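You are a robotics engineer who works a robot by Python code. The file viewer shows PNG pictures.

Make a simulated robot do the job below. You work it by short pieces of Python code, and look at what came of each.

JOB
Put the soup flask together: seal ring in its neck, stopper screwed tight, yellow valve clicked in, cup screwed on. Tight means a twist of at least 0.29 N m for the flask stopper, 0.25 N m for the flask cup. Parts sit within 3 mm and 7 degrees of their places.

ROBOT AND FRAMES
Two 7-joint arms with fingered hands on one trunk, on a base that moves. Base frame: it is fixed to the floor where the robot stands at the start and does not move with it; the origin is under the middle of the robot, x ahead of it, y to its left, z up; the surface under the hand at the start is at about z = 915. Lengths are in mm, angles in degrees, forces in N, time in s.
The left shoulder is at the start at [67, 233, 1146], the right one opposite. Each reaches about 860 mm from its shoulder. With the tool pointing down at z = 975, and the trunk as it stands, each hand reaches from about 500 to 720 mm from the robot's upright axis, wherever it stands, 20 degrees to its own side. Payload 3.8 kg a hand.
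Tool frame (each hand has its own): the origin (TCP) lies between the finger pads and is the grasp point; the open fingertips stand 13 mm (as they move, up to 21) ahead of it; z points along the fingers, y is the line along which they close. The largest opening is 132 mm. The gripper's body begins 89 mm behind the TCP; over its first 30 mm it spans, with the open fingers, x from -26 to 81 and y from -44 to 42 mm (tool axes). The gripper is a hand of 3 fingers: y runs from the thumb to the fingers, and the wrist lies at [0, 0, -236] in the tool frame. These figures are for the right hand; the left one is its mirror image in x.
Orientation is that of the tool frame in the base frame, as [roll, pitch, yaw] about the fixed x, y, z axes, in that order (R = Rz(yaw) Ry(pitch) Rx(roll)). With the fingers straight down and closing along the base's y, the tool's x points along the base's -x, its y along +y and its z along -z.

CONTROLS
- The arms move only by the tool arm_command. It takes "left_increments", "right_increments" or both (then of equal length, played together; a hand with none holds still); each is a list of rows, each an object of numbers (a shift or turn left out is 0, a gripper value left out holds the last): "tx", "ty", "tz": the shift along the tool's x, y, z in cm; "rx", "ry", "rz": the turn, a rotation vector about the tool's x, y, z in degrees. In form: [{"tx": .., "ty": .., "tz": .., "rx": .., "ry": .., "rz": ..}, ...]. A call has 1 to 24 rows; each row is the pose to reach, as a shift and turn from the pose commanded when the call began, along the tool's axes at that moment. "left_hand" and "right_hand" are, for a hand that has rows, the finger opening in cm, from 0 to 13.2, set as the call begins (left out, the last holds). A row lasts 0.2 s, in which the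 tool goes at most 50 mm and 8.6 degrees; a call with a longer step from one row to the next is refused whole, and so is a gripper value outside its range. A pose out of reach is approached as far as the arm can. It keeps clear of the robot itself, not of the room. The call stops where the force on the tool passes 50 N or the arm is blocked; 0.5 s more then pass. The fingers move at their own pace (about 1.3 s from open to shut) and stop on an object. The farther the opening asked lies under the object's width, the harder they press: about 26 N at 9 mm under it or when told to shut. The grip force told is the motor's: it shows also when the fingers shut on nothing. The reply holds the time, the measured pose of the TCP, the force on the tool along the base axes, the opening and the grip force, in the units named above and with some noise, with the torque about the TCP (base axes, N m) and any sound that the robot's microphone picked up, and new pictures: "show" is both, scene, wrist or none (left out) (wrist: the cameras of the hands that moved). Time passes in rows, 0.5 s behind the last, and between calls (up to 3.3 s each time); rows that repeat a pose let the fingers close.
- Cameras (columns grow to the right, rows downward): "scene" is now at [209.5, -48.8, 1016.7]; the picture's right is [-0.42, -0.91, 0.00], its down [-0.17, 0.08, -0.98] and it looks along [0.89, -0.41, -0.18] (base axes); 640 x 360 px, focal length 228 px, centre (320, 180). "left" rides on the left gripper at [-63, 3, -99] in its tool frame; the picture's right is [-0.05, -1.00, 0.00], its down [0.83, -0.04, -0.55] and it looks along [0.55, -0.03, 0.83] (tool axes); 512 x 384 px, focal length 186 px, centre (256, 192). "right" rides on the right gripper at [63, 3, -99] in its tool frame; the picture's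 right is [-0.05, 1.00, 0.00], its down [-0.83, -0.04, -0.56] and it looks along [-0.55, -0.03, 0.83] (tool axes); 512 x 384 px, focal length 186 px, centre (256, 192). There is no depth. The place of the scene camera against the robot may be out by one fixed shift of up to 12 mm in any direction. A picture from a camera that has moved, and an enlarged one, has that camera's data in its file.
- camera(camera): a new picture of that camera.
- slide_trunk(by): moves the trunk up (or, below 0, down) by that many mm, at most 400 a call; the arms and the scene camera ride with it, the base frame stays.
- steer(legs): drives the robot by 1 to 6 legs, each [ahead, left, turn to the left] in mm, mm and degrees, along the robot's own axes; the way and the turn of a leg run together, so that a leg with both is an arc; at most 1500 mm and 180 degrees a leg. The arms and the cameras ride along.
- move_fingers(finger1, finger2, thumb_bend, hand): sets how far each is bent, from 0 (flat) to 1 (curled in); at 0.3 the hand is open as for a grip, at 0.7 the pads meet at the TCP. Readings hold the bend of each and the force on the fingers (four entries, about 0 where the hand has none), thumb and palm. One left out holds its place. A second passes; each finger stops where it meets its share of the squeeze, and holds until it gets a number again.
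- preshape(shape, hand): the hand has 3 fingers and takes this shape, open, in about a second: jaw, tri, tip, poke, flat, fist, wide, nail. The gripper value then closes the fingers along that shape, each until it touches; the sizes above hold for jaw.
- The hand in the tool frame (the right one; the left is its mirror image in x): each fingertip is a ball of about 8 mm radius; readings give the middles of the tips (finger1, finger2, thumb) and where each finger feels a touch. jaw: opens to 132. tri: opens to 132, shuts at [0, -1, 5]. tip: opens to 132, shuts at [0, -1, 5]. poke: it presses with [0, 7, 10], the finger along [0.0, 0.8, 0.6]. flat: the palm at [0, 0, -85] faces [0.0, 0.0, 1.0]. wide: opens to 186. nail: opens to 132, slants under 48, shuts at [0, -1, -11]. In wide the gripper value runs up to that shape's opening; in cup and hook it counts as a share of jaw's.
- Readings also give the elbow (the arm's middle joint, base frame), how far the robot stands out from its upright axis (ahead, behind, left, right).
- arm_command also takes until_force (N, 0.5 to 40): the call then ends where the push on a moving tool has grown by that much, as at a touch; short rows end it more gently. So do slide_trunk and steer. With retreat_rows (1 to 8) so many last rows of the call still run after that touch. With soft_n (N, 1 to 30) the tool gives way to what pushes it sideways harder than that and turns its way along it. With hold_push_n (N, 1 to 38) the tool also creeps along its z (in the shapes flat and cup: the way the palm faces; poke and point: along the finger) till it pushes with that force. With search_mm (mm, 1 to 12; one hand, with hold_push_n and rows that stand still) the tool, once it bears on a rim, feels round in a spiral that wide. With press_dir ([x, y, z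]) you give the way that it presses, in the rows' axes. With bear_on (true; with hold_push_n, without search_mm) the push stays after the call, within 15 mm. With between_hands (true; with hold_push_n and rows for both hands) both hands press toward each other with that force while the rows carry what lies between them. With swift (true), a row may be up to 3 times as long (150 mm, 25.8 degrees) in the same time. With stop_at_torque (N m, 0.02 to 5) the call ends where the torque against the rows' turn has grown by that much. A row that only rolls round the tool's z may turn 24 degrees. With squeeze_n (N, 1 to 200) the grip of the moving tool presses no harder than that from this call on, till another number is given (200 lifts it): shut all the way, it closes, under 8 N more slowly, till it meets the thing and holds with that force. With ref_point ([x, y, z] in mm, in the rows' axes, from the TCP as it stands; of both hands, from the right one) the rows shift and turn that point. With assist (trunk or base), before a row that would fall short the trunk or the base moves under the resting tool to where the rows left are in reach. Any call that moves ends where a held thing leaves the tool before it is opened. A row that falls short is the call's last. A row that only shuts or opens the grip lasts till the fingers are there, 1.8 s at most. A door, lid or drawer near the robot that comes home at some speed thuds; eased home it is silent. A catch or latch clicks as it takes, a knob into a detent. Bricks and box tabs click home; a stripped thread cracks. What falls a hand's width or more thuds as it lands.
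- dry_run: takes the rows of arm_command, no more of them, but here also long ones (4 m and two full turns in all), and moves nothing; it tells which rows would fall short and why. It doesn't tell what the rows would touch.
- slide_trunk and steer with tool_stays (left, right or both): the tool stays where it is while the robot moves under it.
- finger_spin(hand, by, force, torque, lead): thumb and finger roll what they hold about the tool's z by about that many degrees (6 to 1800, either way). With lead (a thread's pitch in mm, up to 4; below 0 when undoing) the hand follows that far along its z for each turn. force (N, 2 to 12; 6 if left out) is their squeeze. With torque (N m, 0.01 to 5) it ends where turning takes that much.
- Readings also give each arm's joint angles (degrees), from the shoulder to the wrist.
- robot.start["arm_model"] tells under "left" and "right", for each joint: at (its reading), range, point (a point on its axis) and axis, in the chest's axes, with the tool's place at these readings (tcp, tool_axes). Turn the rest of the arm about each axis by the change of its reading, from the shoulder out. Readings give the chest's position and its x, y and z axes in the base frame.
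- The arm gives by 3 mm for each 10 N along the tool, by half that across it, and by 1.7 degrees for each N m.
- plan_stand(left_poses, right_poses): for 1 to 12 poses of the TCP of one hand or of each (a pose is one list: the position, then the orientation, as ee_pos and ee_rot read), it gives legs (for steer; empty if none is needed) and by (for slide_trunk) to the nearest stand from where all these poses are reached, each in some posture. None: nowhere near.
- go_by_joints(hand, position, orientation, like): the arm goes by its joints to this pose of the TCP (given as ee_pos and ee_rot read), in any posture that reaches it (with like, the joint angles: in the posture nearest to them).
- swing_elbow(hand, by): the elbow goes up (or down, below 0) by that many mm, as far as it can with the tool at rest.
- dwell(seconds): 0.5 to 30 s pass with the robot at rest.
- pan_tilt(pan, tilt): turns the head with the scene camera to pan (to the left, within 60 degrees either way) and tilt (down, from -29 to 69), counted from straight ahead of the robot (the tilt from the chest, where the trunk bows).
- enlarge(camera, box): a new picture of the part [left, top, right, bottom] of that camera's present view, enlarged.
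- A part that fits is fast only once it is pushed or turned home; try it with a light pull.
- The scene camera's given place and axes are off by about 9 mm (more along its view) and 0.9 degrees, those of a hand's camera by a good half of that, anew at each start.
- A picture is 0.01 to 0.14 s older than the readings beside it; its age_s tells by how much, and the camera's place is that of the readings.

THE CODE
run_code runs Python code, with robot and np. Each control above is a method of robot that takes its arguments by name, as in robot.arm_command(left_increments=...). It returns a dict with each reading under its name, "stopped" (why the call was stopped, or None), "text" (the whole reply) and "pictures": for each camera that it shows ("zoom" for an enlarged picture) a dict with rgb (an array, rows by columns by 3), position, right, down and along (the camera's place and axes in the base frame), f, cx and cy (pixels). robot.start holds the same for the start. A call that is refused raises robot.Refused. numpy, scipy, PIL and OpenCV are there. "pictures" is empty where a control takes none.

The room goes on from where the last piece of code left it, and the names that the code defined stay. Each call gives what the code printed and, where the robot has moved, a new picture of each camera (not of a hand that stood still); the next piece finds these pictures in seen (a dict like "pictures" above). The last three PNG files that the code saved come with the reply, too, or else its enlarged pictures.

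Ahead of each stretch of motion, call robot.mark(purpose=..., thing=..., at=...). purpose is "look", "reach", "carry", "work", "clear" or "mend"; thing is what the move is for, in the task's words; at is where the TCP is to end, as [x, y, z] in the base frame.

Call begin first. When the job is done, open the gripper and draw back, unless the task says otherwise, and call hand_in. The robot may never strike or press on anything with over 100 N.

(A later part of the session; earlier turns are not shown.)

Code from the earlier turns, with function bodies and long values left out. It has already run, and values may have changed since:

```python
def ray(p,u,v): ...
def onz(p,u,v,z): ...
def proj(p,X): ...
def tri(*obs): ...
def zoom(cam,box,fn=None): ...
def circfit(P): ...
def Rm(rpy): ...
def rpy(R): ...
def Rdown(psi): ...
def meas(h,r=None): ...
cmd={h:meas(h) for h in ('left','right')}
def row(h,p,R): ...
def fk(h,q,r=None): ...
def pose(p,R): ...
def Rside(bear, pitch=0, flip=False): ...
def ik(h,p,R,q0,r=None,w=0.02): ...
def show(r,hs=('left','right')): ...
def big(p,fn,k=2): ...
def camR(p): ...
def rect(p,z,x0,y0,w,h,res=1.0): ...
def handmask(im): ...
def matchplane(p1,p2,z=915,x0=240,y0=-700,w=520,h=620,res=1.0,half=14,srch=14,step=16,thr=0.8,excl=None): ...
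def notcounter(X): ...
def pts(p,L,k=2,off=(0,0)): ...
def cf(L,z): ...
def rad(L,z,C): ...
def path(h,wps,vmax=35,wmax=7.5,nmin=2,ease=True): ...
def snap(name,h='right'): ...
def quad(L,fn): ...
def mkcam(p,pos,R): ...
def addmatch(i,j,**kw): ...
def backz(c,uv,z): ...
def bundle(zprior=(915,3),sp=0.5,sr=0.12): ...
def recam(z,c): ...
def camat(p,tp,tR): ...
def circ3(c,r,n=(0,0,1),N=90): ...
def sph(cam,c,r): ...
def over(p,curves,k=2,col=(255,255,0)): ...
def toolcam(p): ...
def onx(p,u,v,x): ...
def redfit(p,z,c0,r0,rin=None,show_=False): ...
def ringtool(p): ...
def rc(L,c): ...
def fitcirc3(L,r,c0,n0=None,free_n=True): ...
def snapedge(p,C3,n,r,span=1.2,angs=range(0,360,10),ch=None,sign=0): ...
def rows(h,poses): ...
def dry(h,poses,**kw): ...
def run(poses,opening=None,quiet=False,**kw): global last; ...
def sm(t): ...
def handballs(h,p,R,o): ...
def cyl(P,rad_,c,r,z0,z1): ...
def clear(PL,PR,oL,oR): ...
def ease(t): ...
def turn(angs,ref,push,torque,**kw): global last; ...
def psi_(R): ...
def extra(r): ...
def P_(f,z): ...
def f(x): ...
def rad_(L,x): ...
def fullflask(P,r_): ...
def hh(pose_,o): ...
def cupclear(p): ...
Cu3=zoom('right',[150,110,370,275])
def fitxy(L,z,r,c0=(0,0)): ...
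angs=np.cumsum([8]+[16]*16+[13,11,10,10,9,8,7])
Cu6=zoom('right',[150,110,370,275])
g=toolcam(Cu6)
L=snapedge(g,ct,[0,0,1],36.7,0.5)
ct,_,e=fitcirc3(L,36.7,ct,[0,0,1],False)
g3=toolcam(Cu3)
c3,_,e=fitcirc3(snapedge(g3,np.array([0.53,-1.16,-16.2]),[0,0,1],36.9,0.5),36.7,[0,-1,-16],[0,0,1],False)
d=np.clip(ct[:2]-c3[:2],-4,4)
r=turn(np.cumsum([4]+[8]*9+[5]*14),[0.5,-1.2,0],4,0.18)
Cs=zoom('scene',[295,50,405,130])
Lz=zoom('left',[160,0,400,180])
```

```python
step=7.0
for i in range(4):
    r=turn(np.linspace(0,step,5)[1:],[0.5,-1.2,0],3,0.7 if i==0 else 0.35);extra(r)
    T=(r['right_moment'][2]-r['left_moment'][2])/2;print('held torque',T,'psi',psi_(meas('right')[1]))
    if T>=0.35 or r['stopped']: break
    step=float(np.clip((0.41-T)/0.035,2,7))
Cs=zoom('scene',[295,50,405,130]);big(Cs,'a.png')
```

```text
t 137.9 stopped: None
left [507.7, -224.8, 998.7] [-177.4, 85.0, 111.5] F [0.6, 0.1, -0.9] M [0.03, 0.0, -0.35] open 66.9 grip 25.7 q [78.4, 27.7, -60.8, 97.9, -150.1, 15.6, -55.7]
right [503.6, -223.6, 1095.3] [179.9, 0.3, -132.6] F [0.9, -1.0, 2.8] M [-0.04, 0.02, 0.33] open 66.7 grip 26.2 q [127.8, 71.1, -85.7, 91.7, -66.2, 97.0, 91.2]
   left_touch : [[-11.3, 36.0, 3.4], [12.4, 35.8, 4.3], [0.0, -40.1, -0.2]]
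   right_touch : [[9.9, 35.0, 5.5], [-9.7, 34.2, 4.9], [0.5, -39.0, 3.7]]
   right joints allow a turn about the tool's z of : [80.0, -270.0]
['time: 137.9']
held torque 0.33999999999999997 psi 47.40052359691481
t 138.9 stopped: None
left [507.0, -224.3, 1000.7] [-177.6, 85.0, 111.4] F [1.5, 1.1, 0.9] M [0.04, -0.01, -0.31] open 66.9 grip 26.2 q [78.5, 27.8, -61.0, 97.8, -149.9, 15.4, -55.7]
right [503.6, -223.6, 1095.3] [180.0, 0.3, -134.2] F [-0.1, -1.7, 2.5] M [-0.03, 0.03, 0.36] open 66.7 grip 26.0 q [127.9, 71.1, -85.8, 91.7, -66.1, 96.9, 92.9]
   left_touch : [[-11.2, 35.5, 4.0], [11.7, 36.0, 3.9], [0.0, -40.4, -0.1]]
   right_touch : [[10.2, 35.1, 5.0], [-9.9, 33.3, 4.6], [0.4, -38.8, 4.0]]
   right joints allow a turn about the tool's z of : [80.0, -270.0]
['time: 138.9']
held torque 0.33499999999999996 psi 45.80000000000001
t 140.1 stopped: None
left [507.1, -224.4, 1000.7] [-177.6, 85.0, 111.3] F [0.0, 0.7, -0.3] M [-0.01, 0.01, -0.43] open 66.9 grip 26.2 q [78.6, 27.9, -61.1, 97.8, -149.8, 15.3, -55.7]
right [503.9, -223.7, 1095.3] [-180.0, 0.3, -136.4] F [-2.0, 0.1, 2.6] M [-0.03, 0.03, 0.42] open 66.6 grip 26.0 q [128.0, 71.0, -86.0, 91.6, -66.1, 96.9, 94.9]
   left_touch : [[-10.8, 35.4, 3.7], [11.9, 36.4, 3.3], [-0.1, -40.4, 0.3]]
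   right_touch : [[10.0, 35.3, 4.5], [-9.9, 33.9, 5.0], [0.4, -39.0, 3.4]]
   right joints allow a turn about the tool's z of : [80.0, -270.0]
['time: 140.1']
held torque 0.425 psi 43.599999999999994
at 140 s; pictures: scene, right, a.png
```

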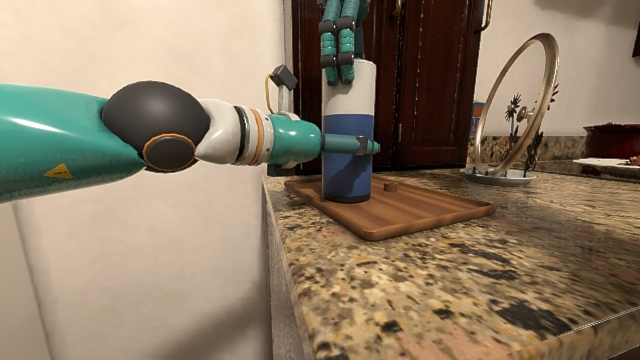

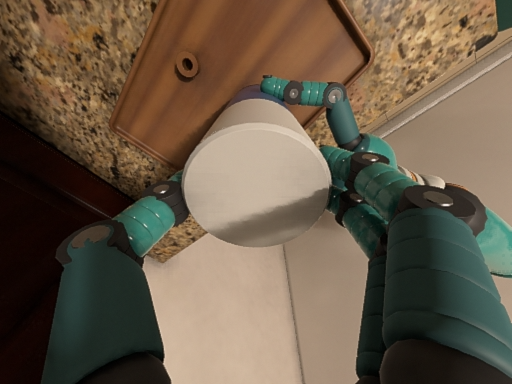

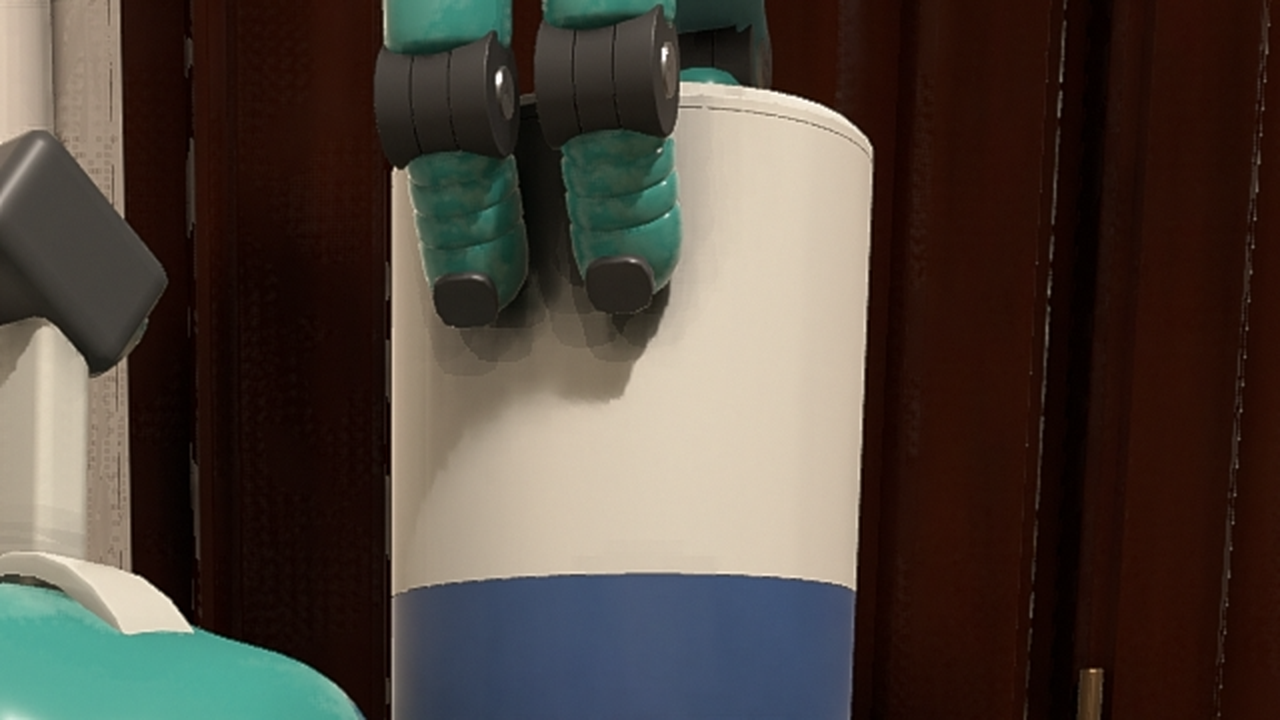

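```python
robot.mark(purpose='clear',thing='cup',at=[470.,-310.,1165.])
r=robot.arm_command(right_increments=[{'tz':-0.05},{'tz':-0.1},{'tz':-0.15},{'tz':-0.8},{'tz':-2.4},{'tz':-4.2},{'tz':-5.4}],right_hand=10.0);last=r;show(r);extra(r)
assert not r['stopped']
cmd['right']=meas('right');cmd['left']=meas('left')
robot.mark(purpose='clear',thing='flask',at=[463.,-103.,1012.])
lp,lR=cmd['left'];rp,rR=cmd['right']
fs=[0,0,0,0.03,0.13,0.3,0.5,0.7,0.87,0.97,1]
PL=[(lp-lR[:,2]*130*f,lR) for f in fs]
PR=[(rp+np.array([-40,-90,18])*sm(t),rR) for t in np.linspace(0,1,len(fs)+1)[1:]]
rr=robot.dry_run(left_increments=rows('left',PL),right_increments=rows('right',PR));print(rr['text'].split('\n')[0])
r=run({'left':PL,'right':PR},{'left':108});extra(r)
F1=zoom('scene',[250,45,510,245]);big(F1,'a.png')
F2=zoom('scene',[300,50,400,210]);big(F2,'b.png')
```

```text
t 143.2 stopped: None
left [507.3, -224.6, 1000.7] [-177.5, 84.9, 111.9] F [-0.4, -0.7, -0.6] M [-0.03, 0.01, -0.03] open 66.9 grip 26.1 q [77.9, 27.4, -60.3, 98.0, -150.7, 16.2, -55.7]
right [505.3, -223.1, 1148.9] [179.9, 0.4, -137.3] F [0.3, -0.6, 0.6] M [0.0, 0.01, 0.01] open 100.0 grip 0.2 q [132.2, 69.2, -84.0, 85.0, -64.1, 103.8, 93.8]
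   left_touch : [[-11.0, 35.5, 3.6], [12.4, 35.6, 4.1], [0.3, -39.6, 0.1]]
   right joints allow a turn about the tool's z of : [80.0, -270.0]
['time: 143.2']
every row is in reach
t 145.9 stopped: None
left [464.6, -101.8, 1012.0] [-177.7, 84.9, 111.8] F [-0.1, -0.2, 0.1] M [-0.03, 0.01, -0.04] open 107.2 grip 0.1 q [66.0, 46.9, -52.6, 120.5, -140.7, 18.0, -63.5]
right [464.3, -314.2, 1166.3] [-180.0, 0.4, -137.3] F [0.0, 0.6, -0.1] M [-0.01, -0.01, 0.02] open 100.0 grip 0.1 q [132.4, 83.1, -82.1, 90.6, -64.4, 109.2, 87.1]
   left joints allow a turn about the tool's z of : [130.0, -270.0]
   right joints allow a turn about the tool's z of : [90.0, -260.0]
['time: 145.9']
at 146 s; pictures: scene, right, left, a.png, b.png
```

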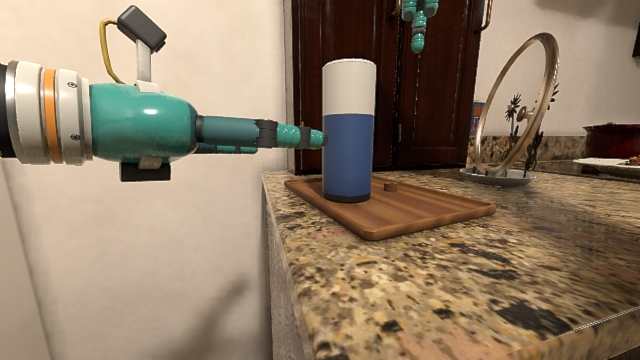

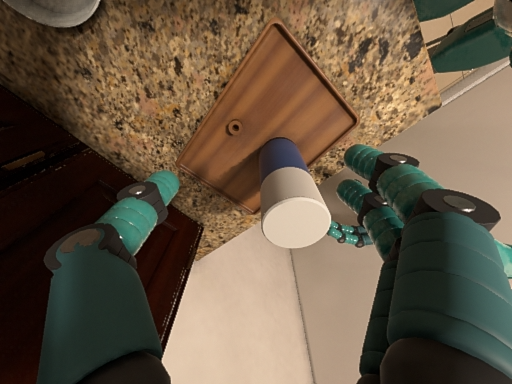

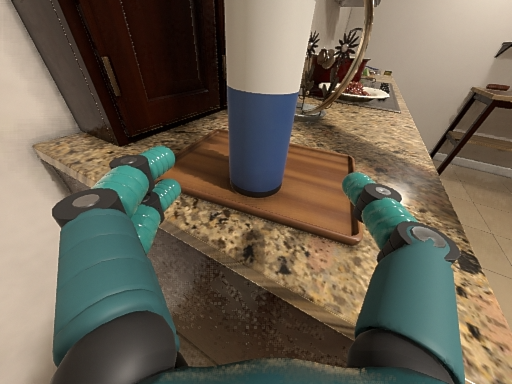

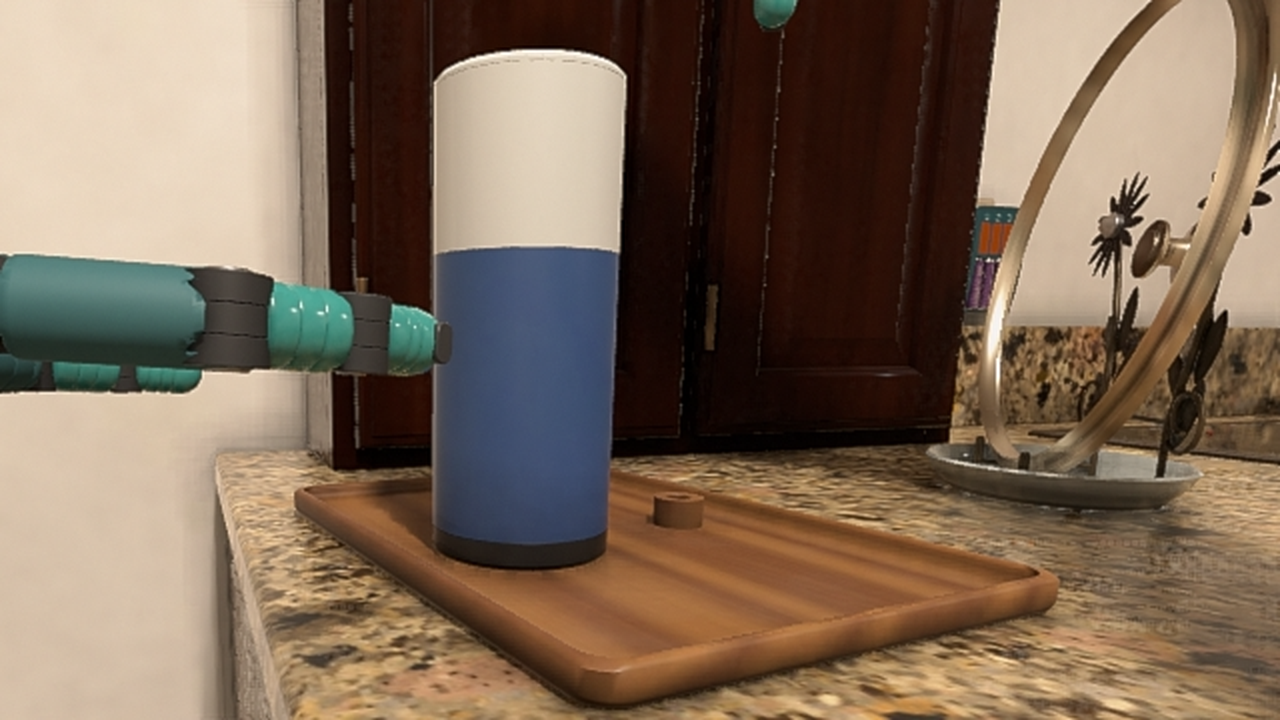

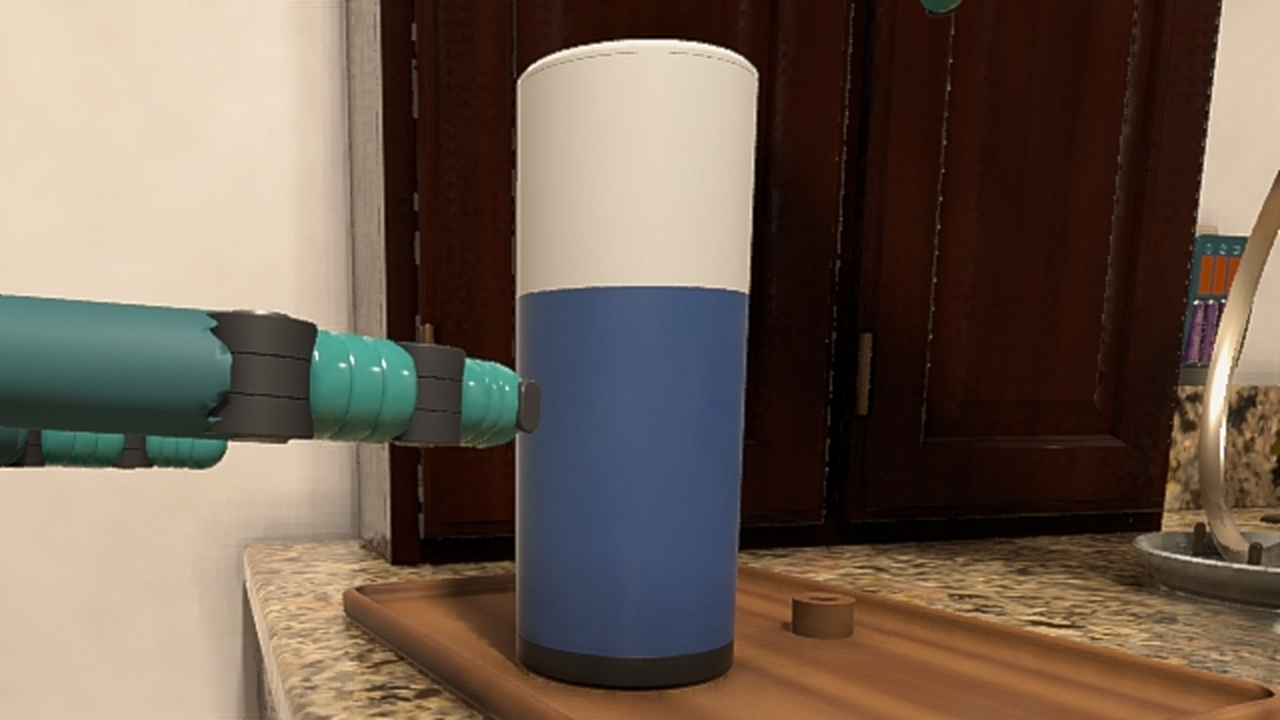

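Request:
hand_in()

```text
Handed in.
```

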